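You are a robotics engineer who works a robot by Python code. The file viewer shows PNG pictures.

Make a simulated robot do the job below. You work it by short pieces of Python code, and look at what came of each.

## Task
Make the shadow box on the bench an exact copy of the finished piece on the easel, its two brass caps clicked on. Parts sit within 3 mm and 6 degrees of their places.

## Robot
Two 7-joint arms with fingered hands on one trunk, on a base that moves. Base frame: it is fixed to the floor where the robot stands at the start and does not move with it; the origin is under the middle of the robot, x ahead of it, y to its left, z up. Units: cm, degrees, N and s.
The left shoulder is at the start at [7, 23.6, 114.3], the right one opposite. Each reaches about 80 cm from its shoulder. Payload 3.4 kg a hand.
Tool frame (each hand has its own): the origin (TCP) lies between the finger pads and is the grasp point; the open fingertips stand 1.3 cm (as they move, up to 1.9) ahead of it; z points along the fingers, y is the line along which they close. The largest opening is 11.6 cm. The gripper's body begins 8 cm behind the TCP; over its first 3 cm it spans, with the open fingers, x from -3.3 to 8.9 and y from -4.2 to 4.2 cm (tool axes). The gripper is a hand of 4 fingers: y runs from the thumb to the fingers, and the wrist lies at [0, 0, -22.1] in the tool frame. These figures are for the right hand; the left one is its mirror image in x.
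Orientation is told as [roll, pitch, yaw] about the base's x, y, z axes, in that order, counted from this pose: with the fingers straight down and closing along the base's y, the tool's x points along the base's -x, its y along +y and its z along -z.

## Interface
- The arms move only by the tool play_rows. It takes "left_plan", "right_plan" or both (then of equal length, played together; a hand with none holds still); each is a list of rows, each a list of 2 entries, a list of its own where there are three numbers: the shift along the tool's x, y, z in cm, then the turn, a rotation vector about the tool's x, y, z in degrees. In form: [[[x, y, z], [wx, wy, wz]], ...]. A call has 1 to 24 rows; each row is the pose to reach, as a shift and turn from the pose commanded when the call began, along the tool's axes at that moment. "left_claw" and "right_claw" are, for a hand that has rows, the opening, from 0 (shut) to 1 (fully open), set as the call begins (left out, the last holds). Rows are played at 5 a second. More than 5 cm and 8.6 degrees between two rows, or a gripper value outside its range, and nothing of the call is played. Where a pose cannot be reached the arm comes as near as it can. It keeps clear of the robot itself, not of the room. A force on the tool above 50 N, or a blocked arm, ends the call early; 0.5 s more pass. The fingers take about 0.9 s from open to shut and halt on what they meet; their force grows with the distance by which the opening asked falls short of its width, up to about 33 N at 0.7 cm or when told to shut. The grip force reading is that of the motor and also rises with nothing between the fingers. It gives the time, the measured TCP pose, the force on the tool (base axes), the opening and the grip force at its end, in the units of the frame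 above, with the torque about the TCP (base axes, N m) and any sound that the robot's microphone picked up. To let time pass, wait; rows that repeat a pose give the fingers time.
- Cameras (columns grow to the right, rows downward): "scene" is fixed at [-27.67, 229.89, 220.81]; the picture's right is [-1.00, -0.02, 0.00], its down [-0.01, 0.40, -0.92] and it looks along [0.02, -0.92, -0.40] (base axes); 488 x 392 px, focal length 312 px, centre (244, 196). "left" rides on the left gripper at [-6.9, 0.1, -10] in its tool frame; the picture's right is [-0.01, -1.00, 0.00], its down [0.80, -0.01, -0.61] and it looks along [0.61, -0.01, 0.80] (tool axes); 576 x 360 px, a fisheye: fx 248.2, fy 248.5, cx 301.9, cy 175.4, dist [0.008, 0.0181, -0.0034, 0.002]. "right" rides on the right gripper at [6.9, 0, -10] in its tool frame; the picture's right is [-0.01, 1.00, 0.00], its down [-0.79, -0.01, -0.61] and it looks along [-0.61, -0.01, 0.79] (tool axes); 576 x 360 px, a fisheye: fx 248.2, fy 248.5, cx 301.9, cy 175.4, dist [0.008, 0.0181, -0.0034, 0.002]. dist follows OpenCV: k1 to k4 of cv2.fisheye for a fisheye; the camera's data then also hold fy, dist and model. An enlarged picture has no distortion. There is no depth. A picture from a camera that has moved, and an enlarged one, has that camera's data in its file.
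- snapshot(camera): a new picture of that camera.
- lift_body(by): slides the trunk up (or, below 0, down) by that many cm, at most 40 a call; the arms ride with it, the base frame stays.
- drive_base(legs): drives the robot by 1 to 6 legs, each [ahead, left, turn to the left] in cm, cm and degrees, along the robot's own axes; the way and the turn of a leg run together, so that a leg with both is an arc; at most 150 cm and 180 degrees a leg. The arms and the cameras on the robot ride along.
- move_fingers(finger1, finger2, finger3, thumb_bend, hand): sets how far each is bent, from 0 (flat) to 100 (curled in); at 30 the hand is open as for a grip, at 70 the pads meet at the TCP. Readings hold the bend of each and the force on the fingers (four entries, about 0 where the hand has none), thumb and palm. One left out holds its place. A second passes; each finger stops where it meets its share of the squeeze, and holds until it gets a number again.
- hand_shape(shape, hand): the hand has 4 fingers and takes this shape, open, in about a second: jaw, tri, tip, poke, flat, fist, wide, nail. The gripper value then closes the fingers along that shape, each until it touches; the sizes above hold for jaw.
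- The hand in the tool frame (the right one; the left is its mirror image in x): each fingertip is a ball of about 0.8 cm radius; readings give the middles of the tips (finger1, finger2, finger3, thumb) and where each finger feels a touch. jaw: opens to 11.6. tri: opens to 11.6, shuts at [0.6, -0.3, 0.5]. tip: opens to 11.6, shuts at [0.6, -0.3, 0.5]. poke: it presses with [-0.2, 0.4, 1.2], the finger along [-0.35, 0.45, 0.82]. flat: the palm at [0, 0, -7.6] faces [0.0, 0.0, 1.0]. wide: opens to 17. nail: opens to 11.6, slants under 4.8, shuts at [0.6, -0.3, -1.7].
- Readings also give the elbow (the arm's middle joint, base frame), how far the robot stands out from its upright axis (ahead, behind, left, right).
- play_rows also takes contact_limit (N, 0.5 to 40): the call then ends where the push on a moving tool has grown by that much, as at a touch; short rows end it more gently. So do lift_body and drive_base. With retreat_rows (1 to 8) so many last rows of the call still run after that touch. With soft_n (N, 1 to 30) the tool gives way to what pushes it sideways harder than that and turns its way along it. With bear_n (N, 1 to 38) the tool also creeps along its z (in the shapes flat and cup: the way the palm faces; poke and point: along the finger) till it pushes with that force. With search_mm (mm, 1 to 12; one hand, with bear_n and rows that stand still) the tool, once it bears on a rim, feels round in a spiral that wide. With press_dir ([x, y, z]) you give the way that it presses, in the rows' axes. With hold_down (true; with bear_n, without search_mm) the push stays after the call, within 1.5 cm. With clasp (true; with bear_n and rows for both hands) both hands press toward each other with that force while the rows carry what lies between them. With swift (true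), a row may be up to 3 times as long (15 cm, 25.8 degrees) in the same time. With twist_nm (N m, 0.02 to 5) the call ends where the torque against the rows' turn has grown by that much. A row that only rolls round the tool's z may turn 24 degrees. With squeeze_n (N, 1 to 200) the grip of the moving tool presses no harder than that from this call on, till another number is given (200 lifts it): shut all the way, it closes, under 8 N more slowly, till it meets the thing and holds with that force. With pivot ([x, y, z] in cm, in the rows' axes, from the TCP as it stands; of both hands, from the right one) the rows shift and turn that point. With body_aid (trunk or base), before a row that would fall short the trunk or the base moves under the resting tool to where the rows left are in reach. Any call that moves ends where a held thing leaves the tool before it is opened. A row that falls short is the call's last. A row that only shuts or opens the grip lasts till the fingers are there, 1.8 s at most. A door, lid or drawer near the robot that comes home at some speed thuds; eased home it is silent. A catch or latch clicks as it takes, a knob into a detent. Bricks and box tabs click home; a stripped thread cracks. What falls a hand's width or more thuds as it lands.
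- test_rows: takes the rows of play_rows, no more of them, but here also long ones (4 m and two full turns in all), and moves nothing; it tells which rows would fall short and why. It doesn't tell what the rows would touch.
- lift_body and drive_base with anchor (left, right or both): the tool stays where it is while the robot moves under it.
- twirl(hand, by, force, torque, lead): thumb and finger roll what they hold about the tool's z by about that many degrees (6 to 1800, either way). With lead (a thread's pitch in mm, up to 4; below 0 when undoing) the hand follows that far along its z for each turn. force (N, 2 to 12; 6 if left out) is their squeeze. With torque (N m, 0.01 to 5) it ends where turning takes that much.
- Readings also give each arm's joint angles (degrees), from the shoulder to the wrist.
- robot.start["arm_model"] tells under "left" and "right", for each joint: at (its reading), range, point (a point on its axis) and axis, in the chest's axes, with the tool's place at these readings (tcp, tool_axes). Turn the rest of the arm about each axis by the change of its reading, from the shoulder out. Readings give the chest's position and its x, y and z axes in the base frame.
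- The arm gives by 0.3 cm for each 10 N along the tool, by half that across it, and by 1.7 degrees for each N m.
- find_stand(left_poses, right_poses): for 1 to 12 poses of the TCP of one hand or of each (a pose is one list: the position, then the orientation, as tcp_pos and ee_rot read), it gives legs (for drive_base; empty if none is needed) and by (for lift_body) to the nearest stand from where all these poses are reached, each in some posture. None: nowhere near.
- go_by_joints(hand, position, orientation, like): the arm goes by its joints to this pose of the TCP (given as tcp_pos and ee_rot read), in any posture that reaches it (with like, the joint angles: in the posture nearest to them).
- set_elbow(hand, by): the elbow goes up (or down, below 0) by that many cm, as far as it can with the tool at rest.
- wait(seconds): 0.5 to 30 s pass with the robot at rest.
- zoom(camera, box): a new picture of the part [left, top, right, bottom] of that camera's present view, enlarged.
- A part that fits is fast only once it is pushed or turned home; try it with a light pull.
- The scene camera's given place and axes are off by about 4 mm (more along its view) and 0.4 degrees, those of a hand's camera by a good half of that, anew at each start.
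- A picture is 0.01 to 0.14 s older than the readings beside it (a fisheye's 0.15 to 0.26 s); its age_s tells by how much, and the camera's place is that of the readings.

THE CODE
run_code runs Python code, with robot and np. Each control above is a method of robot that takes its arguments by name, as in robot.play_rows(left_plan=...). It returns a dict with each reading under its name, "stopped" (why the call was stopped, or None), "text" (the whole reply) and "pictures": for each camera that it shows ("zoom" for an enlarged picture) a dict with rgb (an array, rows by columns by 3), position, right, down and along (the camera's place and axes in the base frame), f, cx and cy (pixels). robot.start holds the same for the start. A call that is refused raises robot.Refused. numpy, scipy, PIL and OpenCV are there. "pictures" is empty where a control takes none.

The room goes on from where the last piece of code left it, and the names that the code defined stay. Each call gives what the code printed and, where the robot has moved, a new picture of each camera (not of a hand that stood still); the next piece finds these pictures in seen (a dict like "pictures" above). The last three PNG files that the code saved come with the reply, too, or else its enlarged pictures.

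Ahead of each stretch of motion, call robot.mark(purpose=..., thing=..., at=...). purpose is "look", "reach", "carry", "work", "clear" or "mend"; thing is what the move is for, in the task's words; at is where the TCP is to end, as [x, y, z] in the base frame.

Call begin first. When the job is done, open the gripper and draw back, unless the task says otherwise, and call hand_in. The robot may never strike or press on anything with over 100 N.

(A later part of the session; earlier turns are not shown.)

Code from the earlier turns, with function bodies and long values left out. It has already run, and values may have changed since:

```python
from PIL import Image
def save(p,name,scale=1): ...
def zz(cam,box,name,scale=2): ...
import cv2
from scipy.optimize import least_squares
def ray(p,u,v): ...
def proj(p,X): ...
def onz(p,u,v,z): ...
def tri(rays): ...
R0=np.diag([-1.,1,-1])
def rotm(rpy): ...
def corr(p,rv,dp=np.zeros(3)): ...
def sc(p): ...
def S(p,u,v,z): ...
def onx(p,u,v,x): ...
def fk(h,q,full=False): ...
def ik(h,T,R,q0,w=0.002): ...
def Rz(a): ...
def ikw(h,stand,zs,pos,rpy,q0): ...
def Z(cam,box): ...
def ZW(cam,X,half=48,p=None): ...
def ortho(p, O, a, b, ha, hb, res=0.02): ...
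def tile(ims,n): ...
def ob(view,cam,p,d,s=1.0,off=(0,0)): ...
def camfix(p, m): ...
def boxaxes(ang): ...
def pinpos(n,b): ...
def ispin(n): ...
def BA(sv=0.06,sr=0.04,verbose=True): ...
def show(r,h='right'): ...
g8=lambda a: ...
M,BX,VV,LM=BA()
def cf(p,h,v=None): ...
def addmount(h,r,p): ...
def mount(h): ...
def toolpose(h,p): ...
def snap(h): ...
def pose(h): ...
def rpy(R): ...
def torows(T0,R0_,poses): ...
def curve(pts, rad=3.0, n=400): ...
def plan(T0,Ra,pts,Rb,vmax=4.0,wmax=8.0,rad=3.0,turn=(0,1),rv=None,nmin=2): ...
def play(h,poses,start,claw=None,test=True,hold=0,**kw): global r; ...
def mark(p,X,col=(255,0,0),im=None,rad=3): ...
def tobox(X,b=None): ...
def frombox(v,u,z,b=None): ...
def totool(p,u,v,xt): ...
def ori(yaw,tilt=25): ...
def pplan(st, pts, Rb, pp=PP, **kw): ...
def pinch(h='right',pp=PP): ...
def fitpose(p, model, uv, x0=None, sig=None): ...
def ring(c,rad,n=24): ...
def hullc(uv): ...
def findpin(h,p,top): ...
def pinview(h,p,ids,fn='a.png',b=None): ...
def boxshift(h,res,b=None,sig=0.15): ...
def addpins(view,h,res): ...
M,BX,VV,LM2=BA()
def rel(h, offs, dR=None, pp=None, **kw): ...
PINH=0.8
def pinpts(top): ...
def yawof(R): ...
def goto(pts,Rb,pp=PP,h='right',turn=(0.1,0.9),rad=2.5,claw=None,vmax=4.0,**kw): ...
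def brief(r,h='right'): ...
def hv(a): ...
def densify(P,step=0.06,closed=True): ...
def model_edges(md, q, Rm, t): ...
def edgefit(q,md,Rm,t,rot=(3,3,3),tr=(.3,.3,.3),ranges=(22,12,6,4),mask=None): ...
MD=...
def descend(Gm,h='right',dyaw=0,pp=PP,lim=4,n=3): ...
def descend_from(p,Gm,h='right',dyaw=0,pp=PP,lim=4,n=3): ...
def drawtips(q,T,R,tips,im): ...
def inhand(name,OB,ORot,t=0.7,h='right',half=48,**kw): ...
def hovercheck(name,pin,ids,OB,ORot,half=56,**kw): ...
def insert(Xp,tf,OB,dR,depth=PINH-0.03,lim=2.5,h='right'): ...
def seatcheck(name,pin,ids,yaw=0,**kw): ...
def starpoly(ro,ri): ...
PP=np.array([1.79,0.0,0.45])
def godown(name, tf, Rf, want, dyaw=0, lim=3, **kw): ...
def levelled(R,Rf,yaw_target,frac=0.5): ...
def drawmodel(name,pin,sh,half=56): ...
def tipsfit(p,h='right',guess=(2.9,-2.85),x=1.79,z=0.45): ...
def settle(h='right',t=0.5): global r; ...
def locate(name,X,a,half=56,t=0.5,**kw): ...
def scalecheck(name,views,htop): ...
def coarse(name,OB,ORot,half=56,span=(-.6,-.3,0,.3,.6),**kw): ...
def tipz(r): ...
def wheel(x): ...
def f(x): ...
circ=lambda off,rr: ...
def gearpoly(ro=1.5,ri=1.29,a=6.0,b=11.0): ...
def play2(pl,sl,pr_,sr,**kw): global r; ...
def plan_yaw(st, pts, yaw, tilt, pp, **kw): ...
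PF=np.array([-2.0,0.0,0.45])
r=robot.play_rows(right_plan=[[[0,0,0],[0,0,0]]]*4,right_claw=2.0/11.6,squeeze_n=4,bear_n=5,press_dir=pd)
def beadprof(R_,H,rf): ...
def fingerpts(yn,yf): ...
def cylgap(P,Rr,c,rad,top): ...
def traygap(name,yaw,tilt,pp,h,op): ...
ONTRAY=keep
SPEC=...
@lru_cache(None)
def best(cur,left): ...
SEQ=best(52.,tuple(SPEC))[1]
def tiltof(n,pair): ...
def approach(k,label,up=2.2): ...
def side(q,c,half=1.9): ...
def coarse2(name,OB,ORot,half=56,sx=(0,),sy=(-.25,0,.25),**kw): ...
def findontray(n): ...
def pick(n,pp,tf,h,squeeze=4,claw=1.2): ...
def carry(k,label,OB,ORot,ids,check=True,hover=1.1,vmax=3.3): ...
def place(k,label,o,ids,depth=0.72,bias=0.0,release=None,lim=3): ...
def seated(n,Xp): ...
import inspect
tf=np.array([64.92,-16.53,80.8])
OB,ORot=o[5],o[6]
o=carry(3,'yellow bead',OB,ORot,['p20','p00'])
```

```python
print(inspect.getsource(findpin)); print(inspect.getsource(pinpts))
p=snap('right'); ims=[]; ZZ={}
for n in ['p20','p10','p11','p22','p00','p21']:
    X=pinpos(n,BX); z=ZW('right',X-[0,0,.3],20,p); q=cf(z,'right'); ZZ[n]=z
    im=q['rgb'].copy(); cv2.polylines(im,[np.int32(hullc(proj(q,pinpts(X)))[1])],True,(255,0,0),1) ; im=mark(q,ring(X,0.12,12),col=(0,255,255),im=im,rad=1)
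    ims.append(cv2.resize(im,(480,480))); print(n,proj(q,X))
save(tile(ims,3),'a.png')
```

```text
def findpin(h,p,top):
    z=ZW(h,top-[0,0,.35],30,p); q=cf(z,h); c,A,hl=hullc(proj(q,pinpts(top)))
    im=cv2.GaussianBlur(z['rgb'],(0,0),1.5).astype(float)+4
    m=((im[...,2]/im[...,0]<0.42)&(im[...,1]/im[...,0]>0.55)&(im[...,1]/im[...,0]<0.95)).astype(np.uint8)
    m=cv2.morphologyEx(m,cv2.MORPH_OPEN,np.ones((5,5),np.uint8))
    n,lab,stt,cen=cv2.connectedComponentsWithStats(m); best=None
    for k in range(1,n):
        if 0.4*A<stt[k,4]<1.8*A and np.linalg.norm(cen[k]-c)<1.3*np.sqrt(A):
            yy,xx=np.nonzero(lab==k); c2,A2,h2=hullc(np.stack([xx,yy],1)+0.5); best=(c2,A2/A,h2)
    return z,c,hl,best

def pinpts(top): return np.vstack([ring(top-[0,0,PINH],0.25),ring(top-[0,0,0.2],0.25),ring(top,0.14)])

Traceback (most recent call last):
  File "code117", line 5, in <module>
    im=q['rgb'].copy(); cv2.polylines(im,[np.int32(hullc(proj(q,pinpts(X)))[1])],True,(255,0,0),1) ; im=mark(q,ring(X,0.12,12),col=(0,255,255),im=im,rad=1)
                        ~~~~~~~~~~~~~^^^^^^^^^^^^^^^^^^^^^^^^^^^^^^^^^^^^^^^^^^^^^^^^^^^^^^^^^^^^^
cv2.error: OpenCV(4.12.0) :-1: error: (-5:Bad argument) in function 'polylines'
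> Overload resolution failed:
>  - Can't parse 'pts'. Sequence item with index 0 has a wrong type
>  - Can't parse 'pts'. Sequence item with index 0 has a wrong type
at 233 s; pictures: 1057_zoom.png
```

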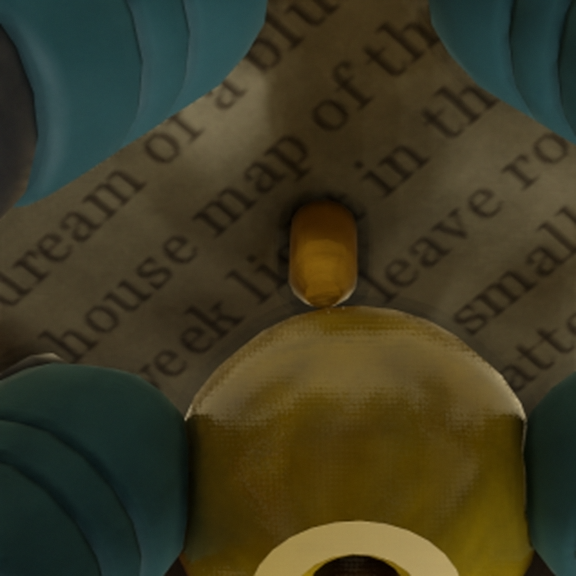

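```python
p=snap('right'); ims=[]; ZZ={}
for n in ['p20','p10','p11','p22','p00']:
    X=pinpos(n,BX); z=ZW('right',X-[0,0,.3],20,p); q=cf(z,'right'); ZZ[n]=z
    im=q['rgb'].copy(); c,A,hl=hullc(proj(q,pinpts(X))); cv2.polylines(im,[np.int32(hl)],True,(255,0,0),1) ; im=mark(q,ring(X,0.12,12),col=(0,255,255),im=im,rad=1)
    ims.append(im); print(n,proj(q,X),c,im.shape)
save(tile(ims,3),'a.png')
```

```text
p20 [[313.48 287.95]] [314.01 251.59] (576, 576, 3)
p10 [[332.1  300.35]] [352.89 273.27] (576, 576, 3)
p11 [[328.93 278.12]] [329.74 276.17] (576, 576, 3)
p22 [[277.65 321.21]] [230.73 319.14] (576, 576, 3)
p00 [[353.12 322.17]] [399.   319.64] (576, 576, 3)
at 233 s; pictures: a.png
```

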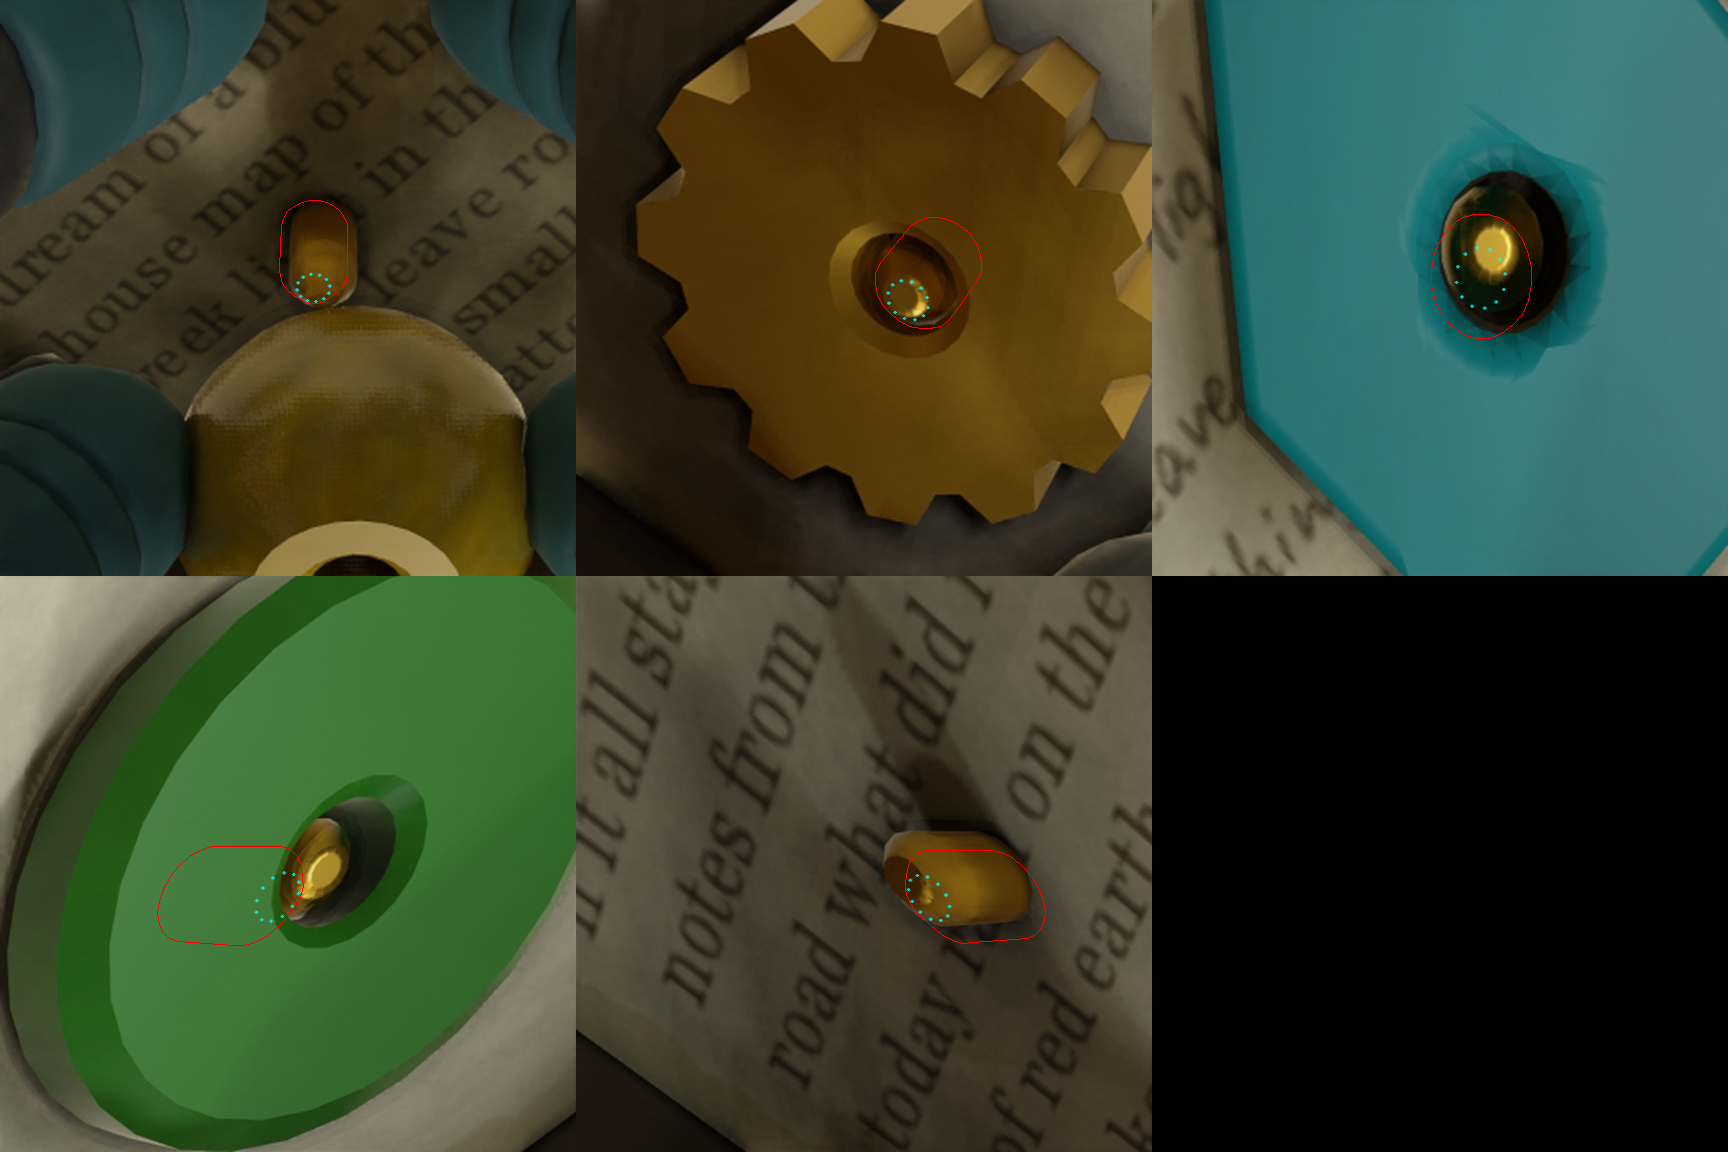

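```python
def topshift(h,obs,ZZ,w=None):
    def f(x):
        e=[]
        for n,uv in obs.items():
            q=cf(ZZ[n],h); X=pinpos(n,BX)+x; k=np.dot(X-q['position'],q['along'])/q['f']
            e+=list((proj(q,X)[0]-uv)*k*(w or {}).get(n,1))
        return np.array(e)
    s=least_squares(f,np.zeros(3),jac=lambda x:np.stack([(f(x+d)-f(x-d))/0.02 for d in np.eye(3)*0.01],1)); return s.x,s.fun
sh,e=topshift('right',{'p20':(323,292),'p10':(329,297),'p11':(341,248),'p22':(327,294),'p00':(328,302)},ZZ,{'p20':3}); print(sh,e)
Xp=pinpos('p20',BX)+sh; print(o[1]-Xp,o[3])
```

```text
[-0.02 -0.14  0.24] [-0.    0.01 -0.   -0.02  0.01 -0.01 -0.01  0.01  0.01 -0.02]
[-0.32  0.19  0.82] [-2.01 -0.06  1.46]
at 233 s; pictures: none, as the robot has not moved
```

```python
Xp=pinpos('p20',BX)+sh; OB,ORot=o[3],o[4]
insert(Xp,o[1],OB,[0,0,0],depth=0.55,lim=3); brief(r); tipz(r); settle()
a=coarse2('yellow',OB,ORot,sy=(0,),rot=(4,4,.1)); print(a[5]-OB,rpy(a[3]@R0),a[8],a[4]-Xp); save(a[7],'a.png')
```

```text
t 234.4 ok  F [0.0, 0.0, 0.3] w 1.58 tips [1.97, 1.2, 0.44] [1.91, -1.2, 0.34] bend [68.0, 63.0, 63.0, 65.0] ff [0.1, 3.4, 3.6, 0.0, 0.1] q7 70.7
   far tips [-1.96  1.82  0.5 ] [-1.92 -1.73  0.45] ff [0.1, 3.4, 3.6, 0.0, 0.1] F [0.0, 0.0, 0.3]
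[-0.01  0.01  0.02] [-1.34  0.29 22.34] 0.9233870967741935 [ 0.12  0.17 -0.4 ]
at 235 s; pictures: scene, right, a.png
```

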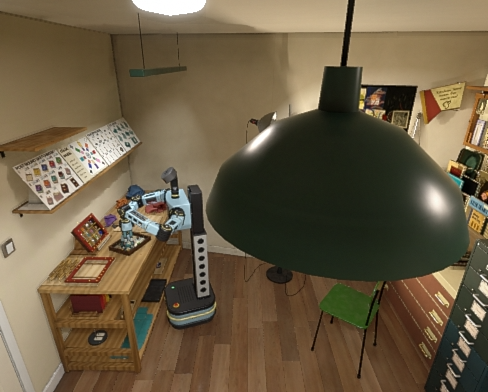

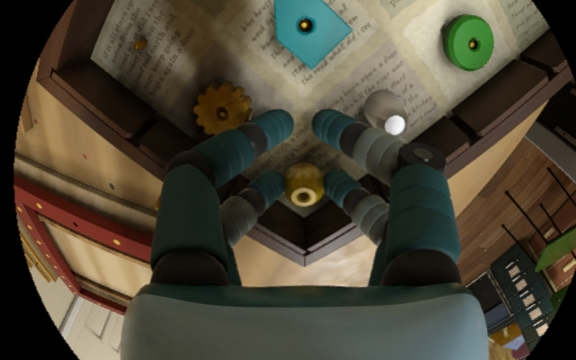

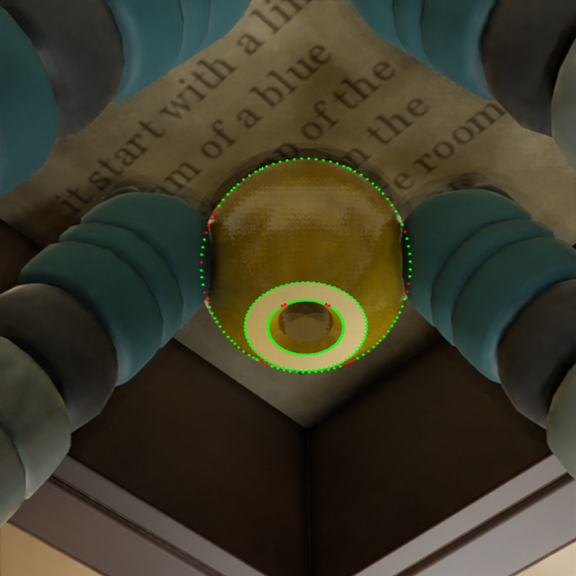

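```python
def pinsheet(ids,h='right',half=20,sh=np.zeros(3),crop=150):
    global ZZ,ZO
    p=snap(h); ims=[]; ZZ={}; ZO={}
    for i,n in enumerate(ids):
        X=pinpos(n,BX)+sh; z=ZW(h,X,half,p); q=cf(z,h); ZZ[n]=z
        im=mark(q,ring(X,0.12,12),col=(0,255,255),rad=1); c=np.clip(np.int32(proj(q,X)[0])-crop,0,576-2*crop)
        ims.append(im[c[1]:c[1]+2*crop,c[0]:c[0]+2*crop]); ZO[n]=c-np.array([i%4,i//4])*2*crop
        print(n,'expected at',proj(q,X)[0]-ZO[n])
    save(tile(ims,4),'a.png')
def sheetshift(obs,h='right',w=None): return topshift(h,{n:np.array(uv)+ZO[n] for n,uv in obs.items()},ZZ,w)
pinsheet(['p10','p11','p22','p00'],sh=sh)
```

```text
p10 expected at [150.23 150.02]
p11 expected at [450.79 150.1 ]
p22 expected at [750.   150.22]
p00 expected at [1050.84  150.56]
at 235 s; pictures: a.png
```

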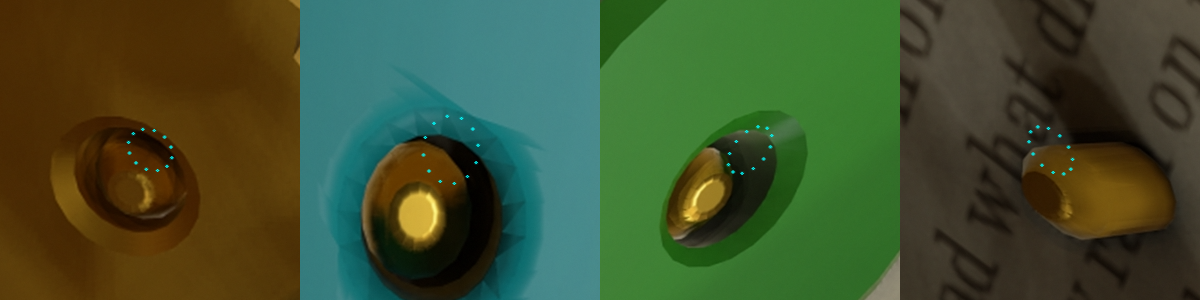

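```python
sh,e=sheetshift({'p10':(128,192),'p11':(419,216),'p22':(709,196),'p00':(1042,195)}); print(sh,e)
Xp=pinpos('p20',BX)+sh; d=a[4]-Xp; print(d)
if np.linalg.norm(d[:2])<0.15 and d[2]<-0.35:
    robot.mark(purpose='clear',thing='yellow bead',at=[float(x) for x in pose('right')[0]])
    r=robot.move_fingers(hand='right',finger2=60.5,finger3=60.5); brief(r); tipz(r); settle(); tipz(r)
    a=seated('yellow',Xp); save(a[7],'a.png')
```

```text
[0.04 0.13 0.28] [ 0.01  0.   -0.02 -0.    0.   -0.    0.    0.01]
[ 0.07 -0.1  -0.43]
t 236.4 ok  F [-0.4, 0.2, 0.0] w 0.9 tips [1.97, 1.2, 0.44] [1.91, -1.2, 0.34] bend [68.0, 61.0, 61.0, 65.0] ff [0.1, 0.0, 0.1, 0.0, 0.1] q7 70.8
   far tips [-1.86  2.09  0.49] [-1.89 -2.    0.48] ff [0.1, 0.0, 0.1, 0.0, 0.1] F [-0.4, 0.2, 0.0]
   far tips [-1.91  2.22  0.52] [-1.91 -2.27  0.5 ] ff [0.0, 0.0, 0.0, 0.0, 0.1] F [-0.1, 0.4, 0.1]
yellow seat error [ 0.1  -0.21  0.14] tilt [0.18 0.36] fit 0.9
at 237 s; pictures: scene, right, a.png
```

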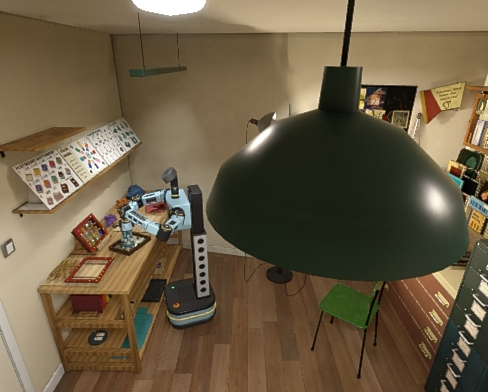

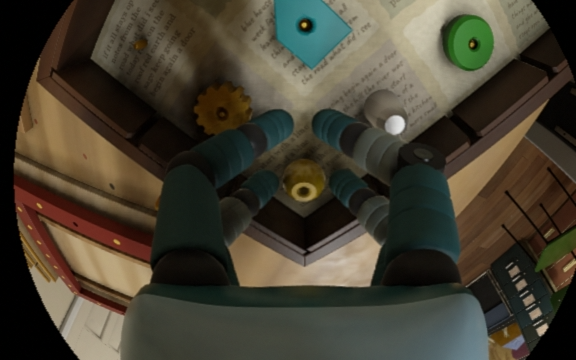

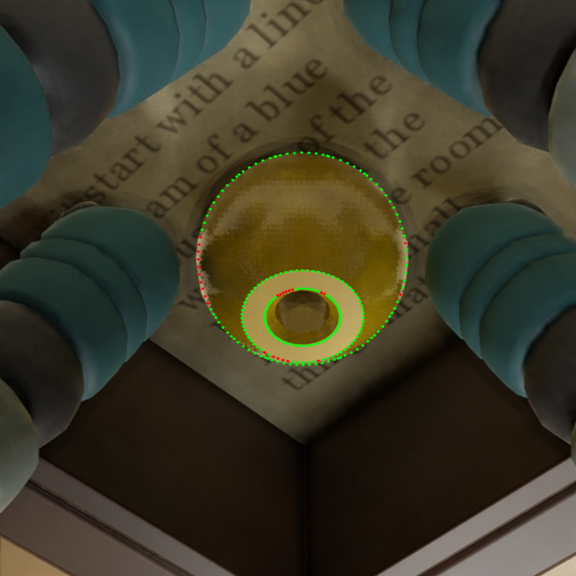

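```python
ONTRAY.discard('yellow')
print(traygap('blue',135,0,PF,2.0,1.3+0.8+0.48))
approach(4,'blue spool',up=2.0); settle(); o=findontray('blue'); print(o[4],LM['blue'],o[8],rpy(o[3]@R0)); save(o[7],'a.png')
```

```text
(np.float64(1.213296548130017), 'red')
t 241.4 ok  F [0.3, -0.1, 0.7] w 3.61 tips [1.83, 2.59, 0.44] [1.91, -2.61, 0.4] bend [58.0, 58.0, 58.0, 58.0] ff [0.0, 0.0, 0.0, 0.0, 0.0] q7 -6.2
[ 80.14 -19.61  80.71] [ 80.01 -19.56  83.29] 0.8938775510204081 [-0.5  -0.49  0.01]
at 242 s; pictures: scene, right, a.png
```

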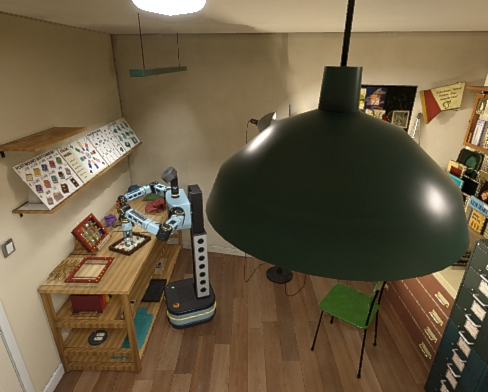

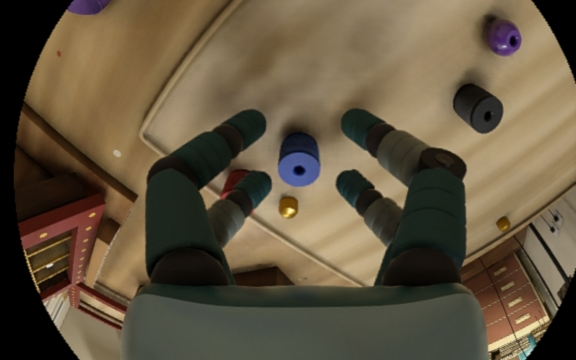

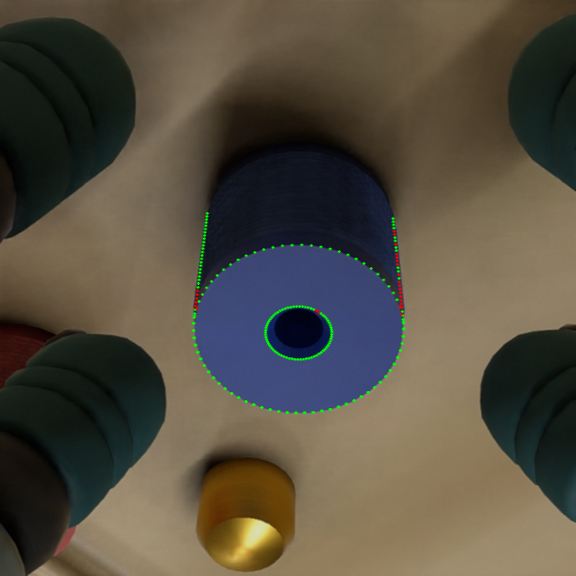

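```python
o=pick('blue',PF,o[4],1.95,squeeze=3.5,claw=1.0); OB,ORot=o[5],o[6]; print(OB,o[4])
```

```text
t 243.0 ok  F [-0.2, -0.5, 0.0] w 3.61 tips [1.83, 2.59, 0.44] [1.91, -2.61, 0.4] bend [58.0, 58.0, 58.0, 58.0] ff [0.0, 0.0, 0.1, 0.1, 0.0] q7 -6.2
before: pinch - thing [0.04 0.04 1.91] along/side [-0.   -0.06] 0.89
t 249.6 ok  F [0.1, -0.2, -0.1] w 1.73 tips [1.8, 1.18, 0.33] [1.93, -1.34, 0.41] bend [68.0, 63.0, 62.0, 65.0] ff [0.1, 3.7, 3.7, 0.0, 0.0] q7 -6.1
   far tips [-1.92  1.93  0.52] [-1.91 -1.96  0.49] ff [0.1, 3.7, 3.7, 0.0, 0.0] F [0.1, -0.2, -0.1]
after: pinch - thing [-0.06 -0.01  1.86] [-0.82 -0.95  0.02] 0.87
[-1.91 -0.05  2.31] [ 80.2  -19.65  80.85]
at 250 s; pictures: scene, right, a.png
```

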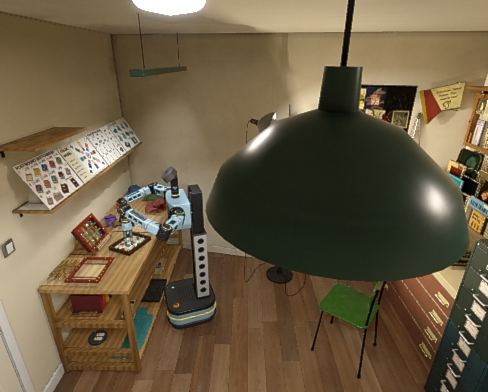

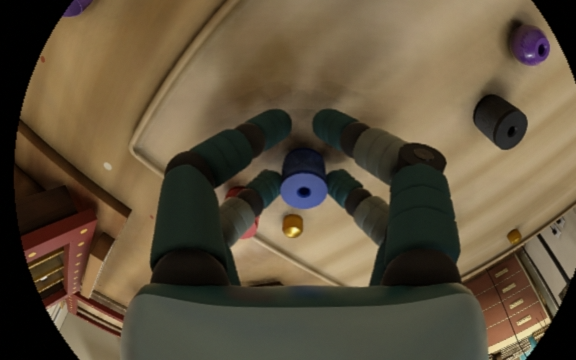

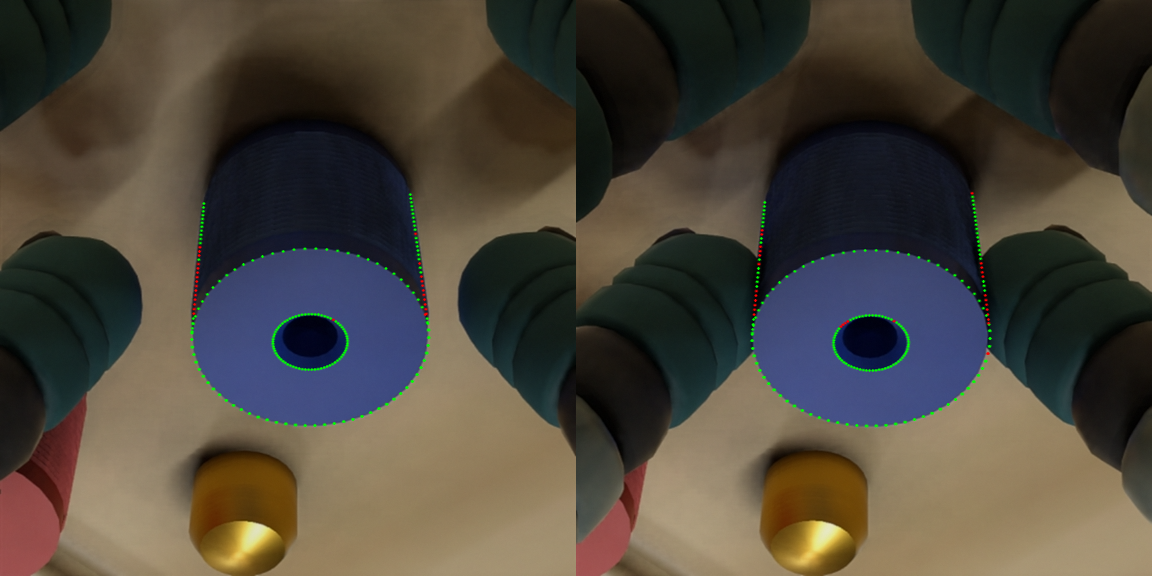

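```python
for n_ in ('blue','red'): MD[n_]={'prof':[(1.3,0),(1.3,2.6)],'rings':[(1.3,2.6),(0.41,2.6)]}
def carry(k,label,OB,ORot,ids,check=True,hover=1.1,vmax=3.3,zc=86.8):
    n,pair,yw,yp,_g=SEQ[k]; pin=SPEC[n][0]; Xp=pinpos(pin,BX)+[0,0,0.2]
    T,R=pose('right'); Rp=Rz(yp-yawof(R))@R
    robot.mark(purpose='carry',thing=label,at=[float(x) for x in Xp-[0,0,PINH]-Rp@OB])
    if check:
        rel('right',[[0,0,.4],[0,0,1.0]]); settle(); o=coarse2(n,OB,ORot,sy=(0,)); tilt=np.degrees(np.arccos(o[3][2,2]))
        print('lifted: moved',o[5]-OB,'tilt',round(tilt,1),'fit',round(o[8],2),r['right_finger forces'][:5])
        if np.linalg.norm(o[5]-OB)>0.3 or tilt>7: save(o[7],'a.png'); print('NOT CARRIED'); return None
        T,R,OB,ORot=o[1],o[2],o[5],o[6]
    tf=T+R@OB
    goto([np.r_[tf[:2],zc],np.r_[Xp[:2],zc],Xp+[0,0,hover]],Rp,pp=OB,turn=(0.12,0.86),vmax=vmax,rad=2.0); brief(r)
    return hovercheck(n,pin,ids,OB,ORot,rot=(4,4,.1),ranges=(16,8,5,3))
o=carry(4,'blue spool',OB,ORot,['p23','p03'],check=False,hover=1.3)
```

```text
t 256.7 ok  F [0.4, 0.0, -0.2] w 1.72 tips [1.8, 1.18, 0.33] [1.93, -1.34, 0.41] bend [68.0, 63.0, 62.0, 65.0] ff [0.0, 3.7, 3.6, 0.1, 0.0] q7 -8.4
in hand moved [-0.15 -0.01  0.12] [-0.17 -0.92 -0.01] fit 0.81
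[('p03', 1.0)]
box shift [-0.09 -0.08  0.03] res [-0. -0.]
hole - pin top [0.18 0.26 1.01] turn [-0.59 -0.42 89.99]
at 258 s; pictures: scene, right, a.png
```

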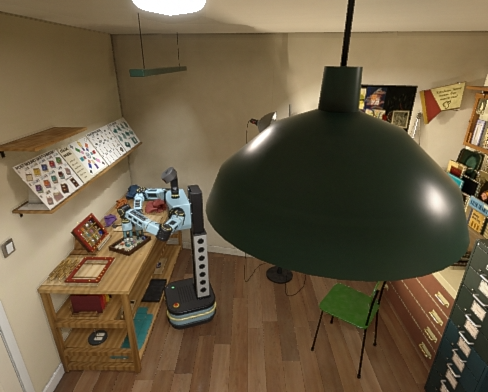

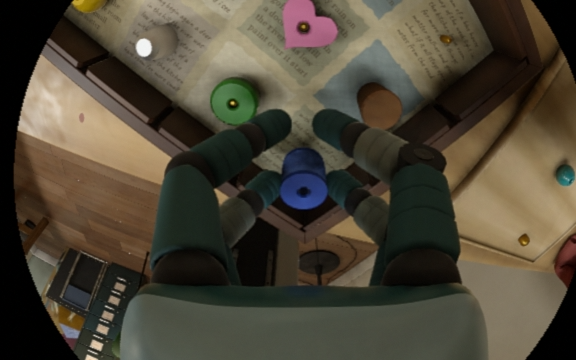

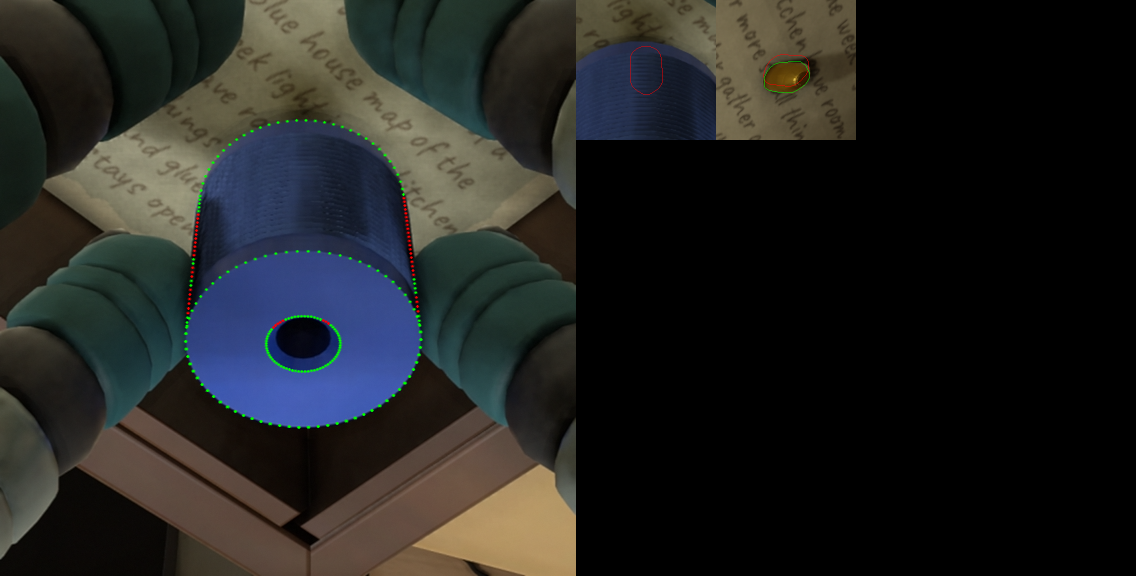

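```python
pinsheet(['p22','p12','p03'],sh=np.array([0,0,.15]))
```

```text
p22 expected at [150.72 150.9 ]
p12 expected at [450.95 150.48]
p03 expected at [750.69 150.  ]
at 261 s; pictures: a.png
```

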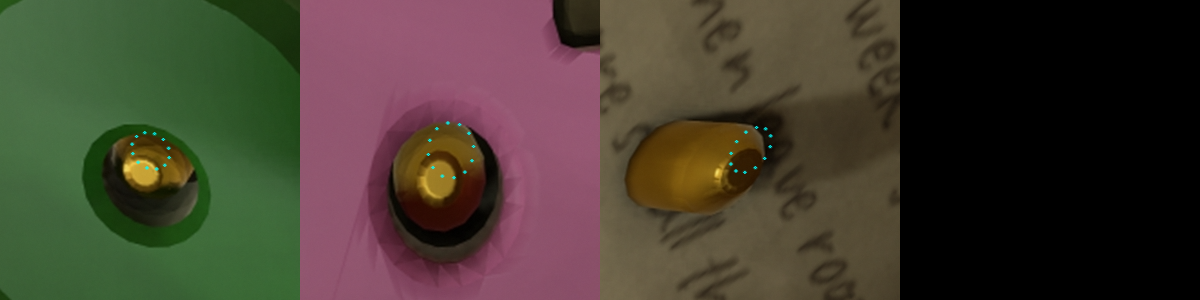

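```python
sh,e=sheetshift({'p22':(143,173),'p12':(438,179),'p03':(741,170)}); print(sh,e)
Xp=pinpos('p23',BX)+sh
a=coarse2('blue',o[3],o[4],sy=(0,),rot=(2,2,.1),ranges=(8,5,3)); print(a[5],a[4]-Xp,rpy(a[3]@R0),a[8])
OB,ORot=a[5],a[6]
if np.linalg.norm((a[4]-Xp)[:2])<0.5:
    insert(Xp,a[4],OB,[0,0,0],depth=0.65,lim=3); brief(r); tipz(r); settle()
    a=coarse2('blue',OB,ORot,sy=(0,),rot=(4,4,.1)); print(a[5]-OB,rpy(a[3]@R0),a[8],a[4]-Xp); save(a[7],'b.png')
    pinsheet(['p22','p12','p03'],sh=sh)
```

```text
[-0.13  0.01  0.23] [-0.01 -0.    0.01 -0.01 -0.    0.01]
[-2.06 -0.06  2.43] [0.21 0.17 0.81] [-0.61 -0.17 67.21] 0.825
t 264.9 ok  F [-0.8, 0.5, -0.4] w 1.72 tips [1.8, 1.18, 0.33] [1.93, -1.34, 0.41] bend [68.0, 63.0, 62.0, 65.0] ff [0.0, 3.7, 3.7, 0.0, 0.1] q7 -7.8
   far tips [-1.92  1.93  0.52] [-1.91 -1.96  0.49] ff [0.0, 3.7, 3.7, 0.0, 0.1] F [-0.8, 0.5, -0.4]
[ 0.11  0.01 -0.01] [-2.92 -2.18 67.25] 0.8178571428571428 [ 0.03 -0.08 -0.5 ]
p22 expected at [150.15 150.79]
p12 expected at [450.76 150.12]
p03 expected at [750.97 150.44]
at 267 s; pictures: scene, right, b.png, a.png
```

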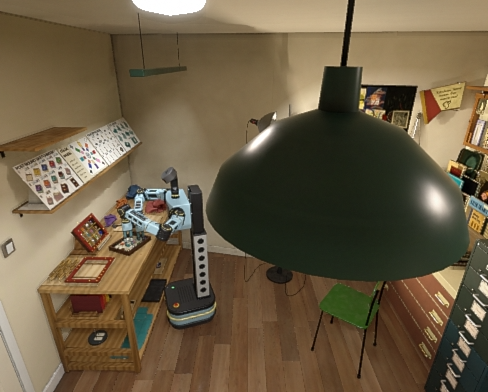

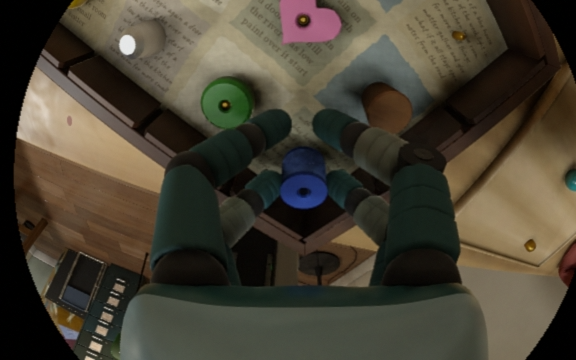

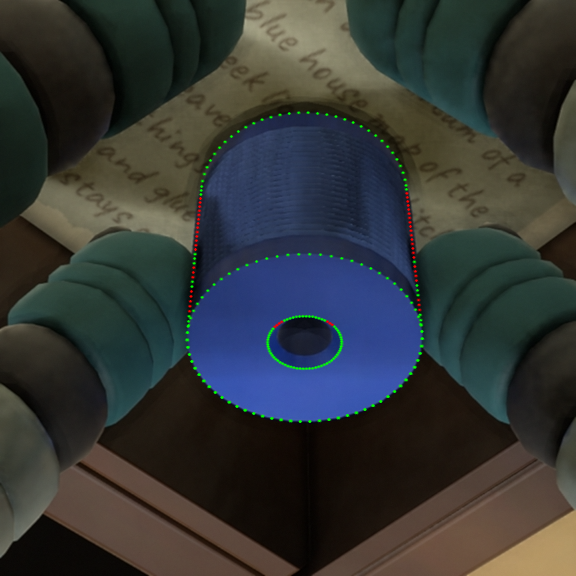

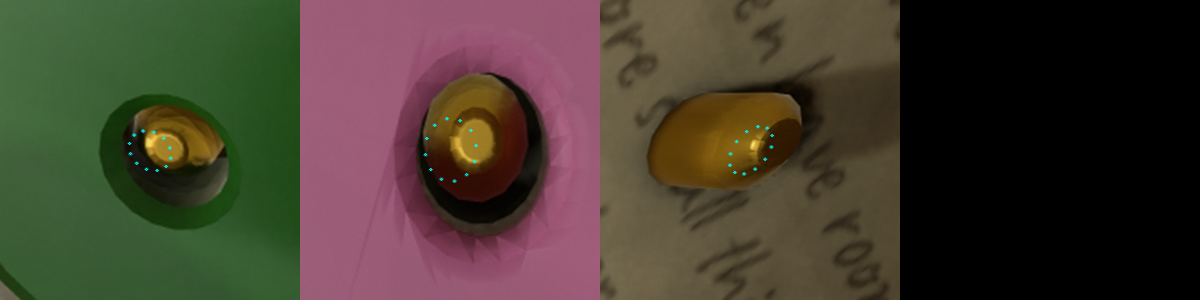

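```python
sh,e=sheetshift({'p22':(166,149),'p12':(475,141),'p03':(777,143)}); print(sh,e)
Xp=pinpos('p23',BX)+sh; d=a[4]-Xp; print(d)
if np.linalg.norm(d[:2])<0.15 and d[2]<-0.35:
    robot.mark(purpose='clear',thing='blue spool',at=[float(x) for x in pose('right')[0]])
    r=robot.move_fingers(hand='right',finger2=59,finger3=59); brief(r); tipz(r); settle(); tipz(r)
    a=seated('blue',Xp); save(a[7],'a.png')
```

```text
[-0.05 -0.08  0.28] [-0.   -0.01 -0.    0.    0.    0.  ]
[-0.04  0.01 -0.55]
t 270.7 ok  F [0.9, -1.1, -0.9] w 1.01 tips [1.8, 1.18, 0.33] [1.93, -1.34, 0.41] bend [68.0, 59.0, 59.0, 65.0] ff [0.0, 0.0, 0.0, 0.1, 0.0] q7 -7.8
   far tips [-1.84  2.3   0.52] [-1.87 -2.33  0.52] ff [0.0, 0.0, 0.0, 0.1, 0.0] F [0.9, -1.1, -0.9]
   far tips [-1.95  2.33  0.49] [-1.87 -2.33  0.52] ff [0.1, 0.0, 0.0, 0.0, 0.1] F [0.4, -0.1, -0.5]
blue seat error [0.12 0.08 0.02] tilt [ 0.35 -1.23] fit 0.93
at 271 s; pictures: scene, right, a.png
```

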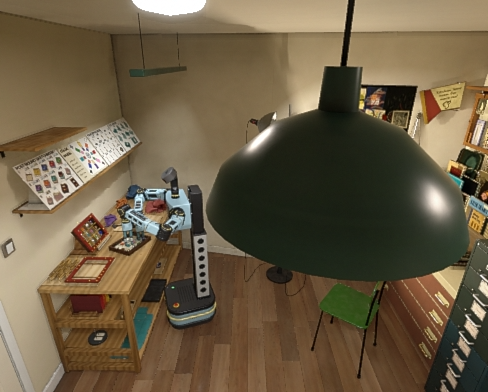

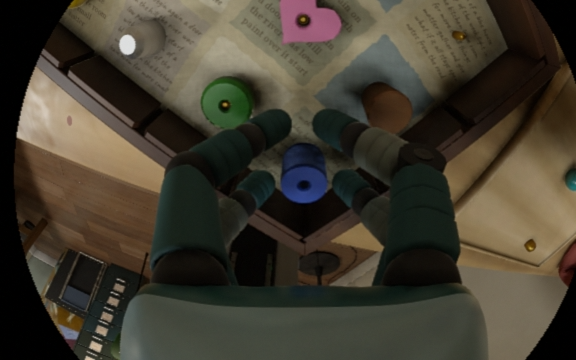

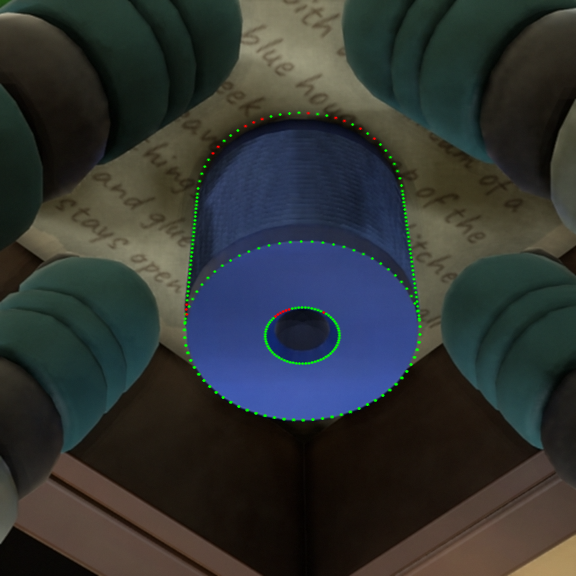

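```python
ONTRAY.discard('blue')
print(traygap('red',195,0,PP,1.95,1.3+0.8+0.48))
approach(5,'red spool',up=2.0); settle(); o=findontray('red'); print(o[4],LM['red'],o[8],rpy(o[3]@R0)); save(o[7],'a.png')
```

```text
(np.float64(1.1206917887139678), 'cap2')
t 275.0 ok  F [0.0, 1.5, -0.2] w 3.47 tips [1.9, 2.54, 0.47] [1.92, -2.63, 0.51] bend [58.0, 58.0, 58.0, 58.0] ff [0.1, 0.1, 0.0, 0.0, 0.0] q7 -53.9
[ 80.99 -14.31  80.65] [ 81.04 -14.31  83.3 ] 0.825 [ 0.23  0.14 -0.  ]
at 275 s; pictures: scene, right, a.png
```

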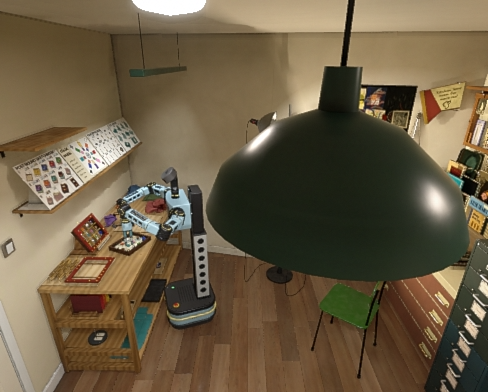

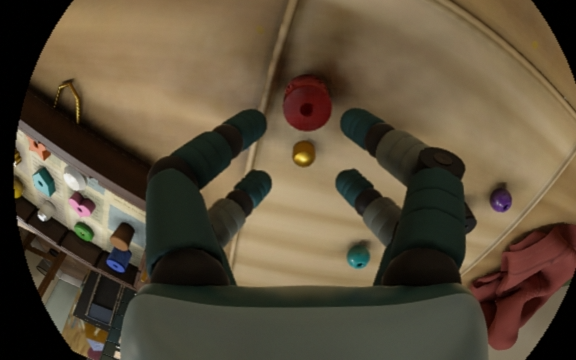

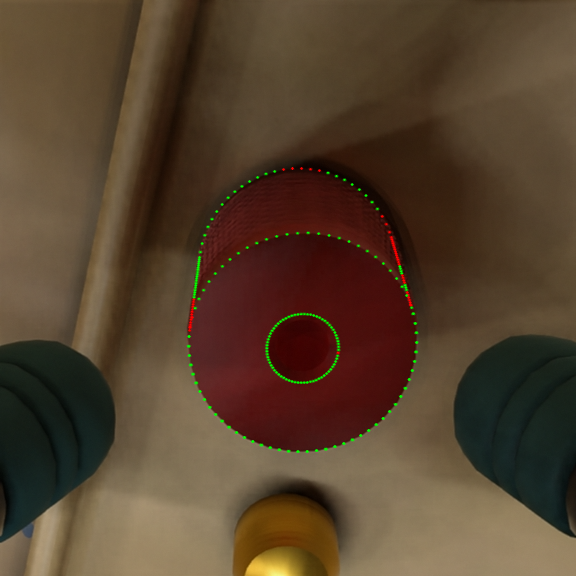

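```python
o=pick('red',PP,o[4]+[0,0,0.03],2.03,squeeze=3.5,claw=1.5); OB,ORot=o[5],o[6]; print(OB,o[4])
```

```text
t 276.4 ok  F [0.1, 0.2, -0.2] w 3.47 tips [1.9, 2.54, 0.47] [1.92, -2.63, 0.51] bend [58.0, 58.0, 58.0, 58.0] ff [0.1, 0.1, 0.0, 0.0, 0.0] q7 -54.4
before: pinch - thing [-0.02 -0.08  1.95] along/side [-0.04  0.07] 0.82
t 278.6 ok  F [0.2, 0.1, 0.3] w 1.9 tips [1.92, 2.07, 0.38] [1.97, -1.61, 0.51] bend [61.0, 67.0, 67.0, 64.0] ff [3.8, 0.0, 0.0, 0.1, 4.0] q7 -54.4
   far tips [-1.87  1.3   0.31] [-1.89 -1.34  0.31] ff [3.8, 0.0, 0.0, 0.1, 4.0] F [0.2, 0.1, 0.3]
after: pinch - thing [-0.12  0.17  1.93] [ 0.61  0.34 -0.07] 0.84
[1.86 0.17 2.38] [ 81.03 -14.53  80.75]
at 279 s; pictures: scene, right, a.png
```

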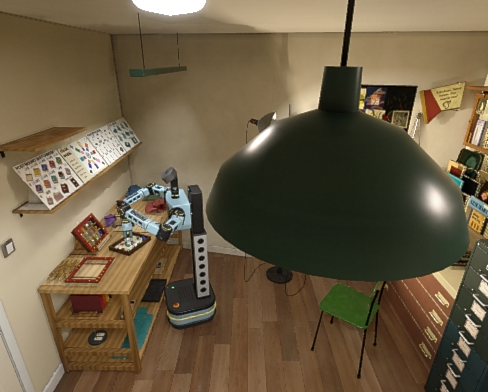

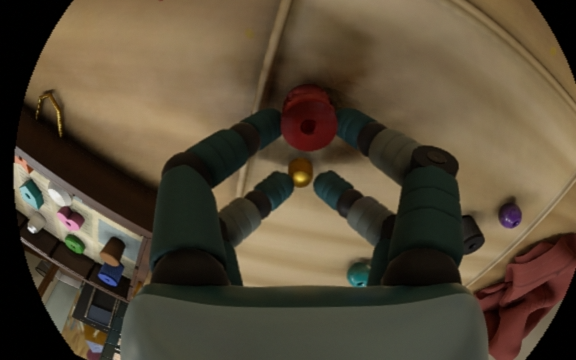

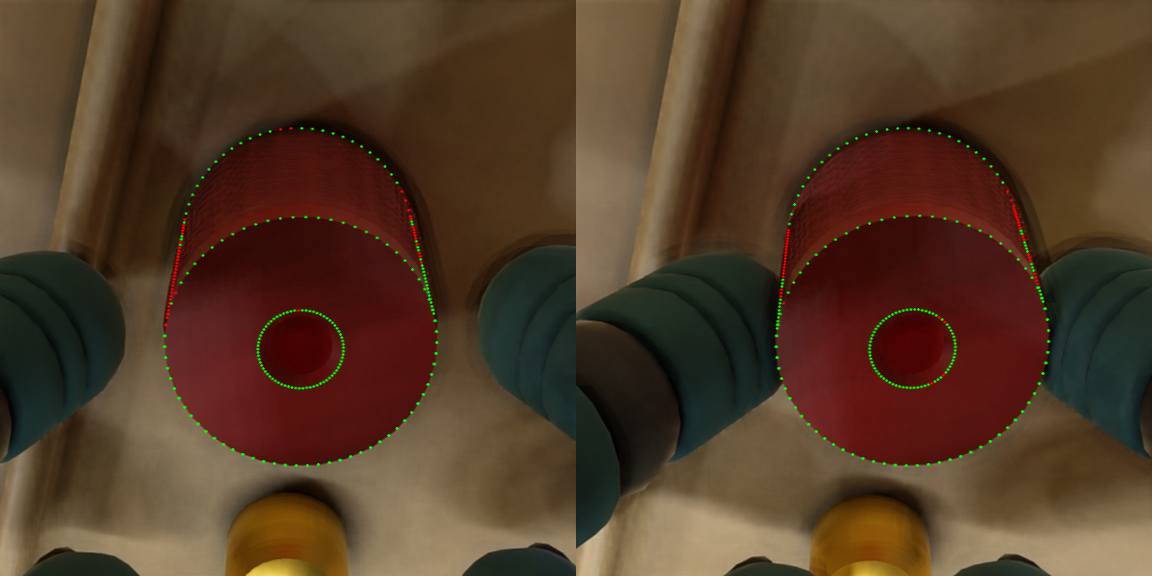

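```python
o=carry(5,'red spool',OB,ORot,['p00'],check=False,hover=1.3,zc=86.3); Image.open('a.png').save('b.png'); pinsheet(['p10','p01','p11','p00'],sh=np.array([0,0,.15]))
```

```text
t 282.8 ok  F [-0.1, -1.0, -0.5] w 1.92 tips [1.92, 2.07, 0.38] [1.97, -1.61, 0.51] bend [61.0, 67.0, 67.0, 64.0] ff [3.9, 0.0, 0.1, 0.1, 3.9] q7 -35.1
in hand moved [0.03 0.01 0.01] [-0.24  0.15  0.  ] fit 0.81
[]
box shift [0. 0. 0.] res []
hole - pin top [ 0.24 -0.21  1.69] turn [ 0.59  0.36 30.13]
p10 expected at [150.11 150.28]
p01 expected at [450.92 150.11]
p11 expected at [750.83 150.08]
p00 expected at [1050.28  150.94]
at 283 s; pictures: scene, right, b.png, a.png
```

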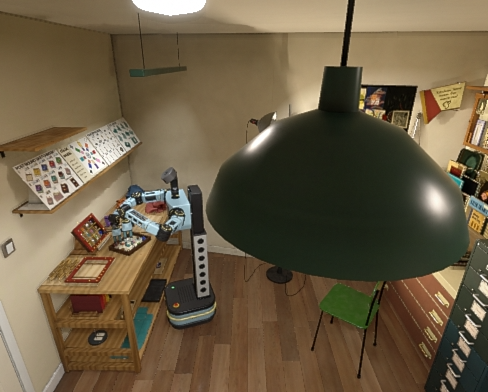

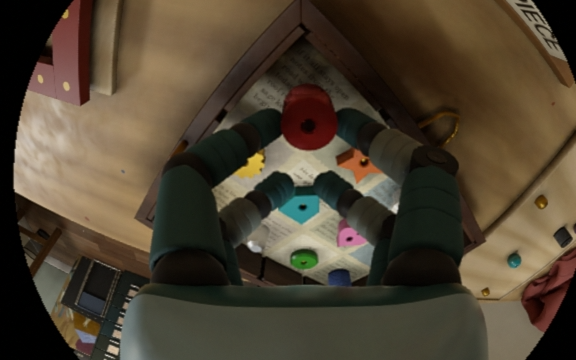

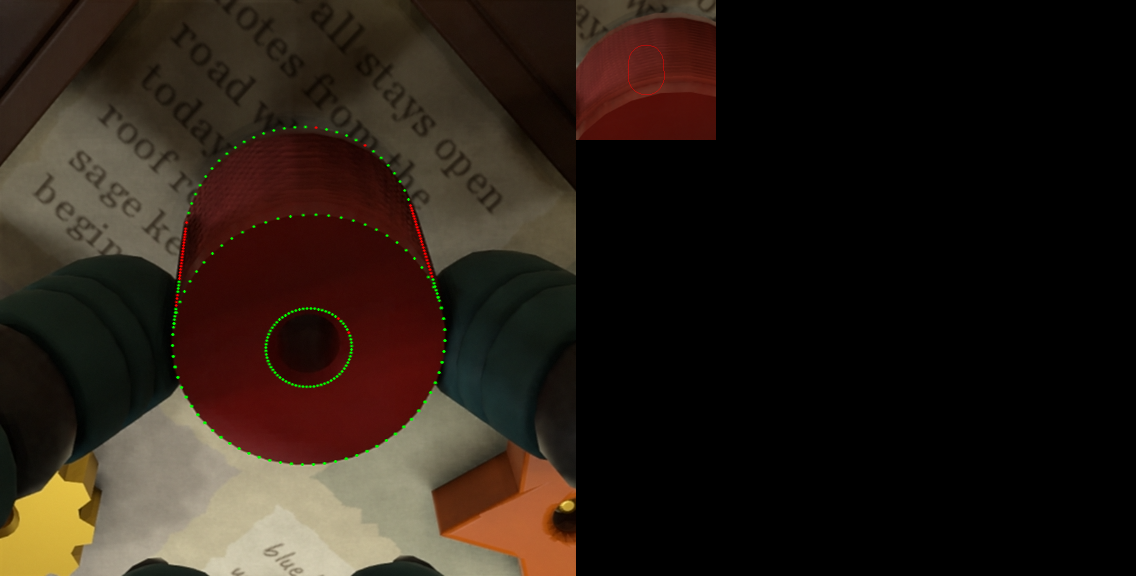

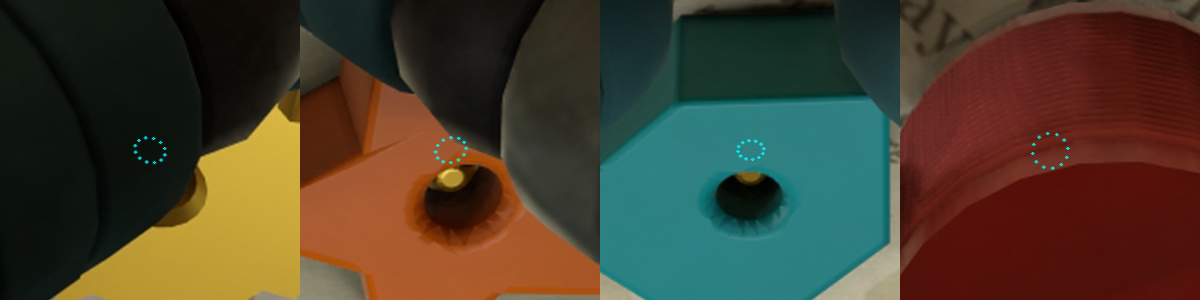

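```python
sh,e=sheetshift({'p01':(452,178),'p11':(749,175)}); print(sh,e)
FL=BX[2]-PINH
p=snap('right'); ims=[]
def boxlines(sh=np.zeros(3)):
    L=[]
    for (a,b,z) in ((10.35,13.35,2.95),(9.35,12.35,2.95),(9.0,12.0,2.7),(9.0,12.0,0)):
        c=[(a,b),(a,-b),(-a,-b),(-a,b),(a,b)]
        for i in range(4): L.append((frombox(*c[i],FL+z)+sh,frombox(*c[i+1],FL+z)+sh))
    return L
def drawlines(q,L,im=None,step=0.15,col=(0,255,0)):
    P=np.vstack([np.linspace(a,b,int(np.linalg.norm(b-a)/step)+2) for a,b in L]); P=P[(P-q['position'])@q['along']>1]
    return mark(q,P,col=col,im=im,rad=1)
for X in (frombox(9.35,12.35,FL+2.95),frombox(5,12.35,FL+2.95),pinpos('p22',BX)):
    q=cf(ZW('right',X,36,p),'right'); im=drawlines(q,boxlines(sh)); im=mark(q,ring(pinpos('p22',BX)+sh,0.12,12),col=(255,0,255),im=im,rad=1); ims.append(np.uint8(255*(im/255)**0.6))
save(tile(ims,3),'a.png')
```

```text
[-0.12 -0.03  0.35] [-0. -0.  0.  0.]
at 283 s; pictures: a.png
```

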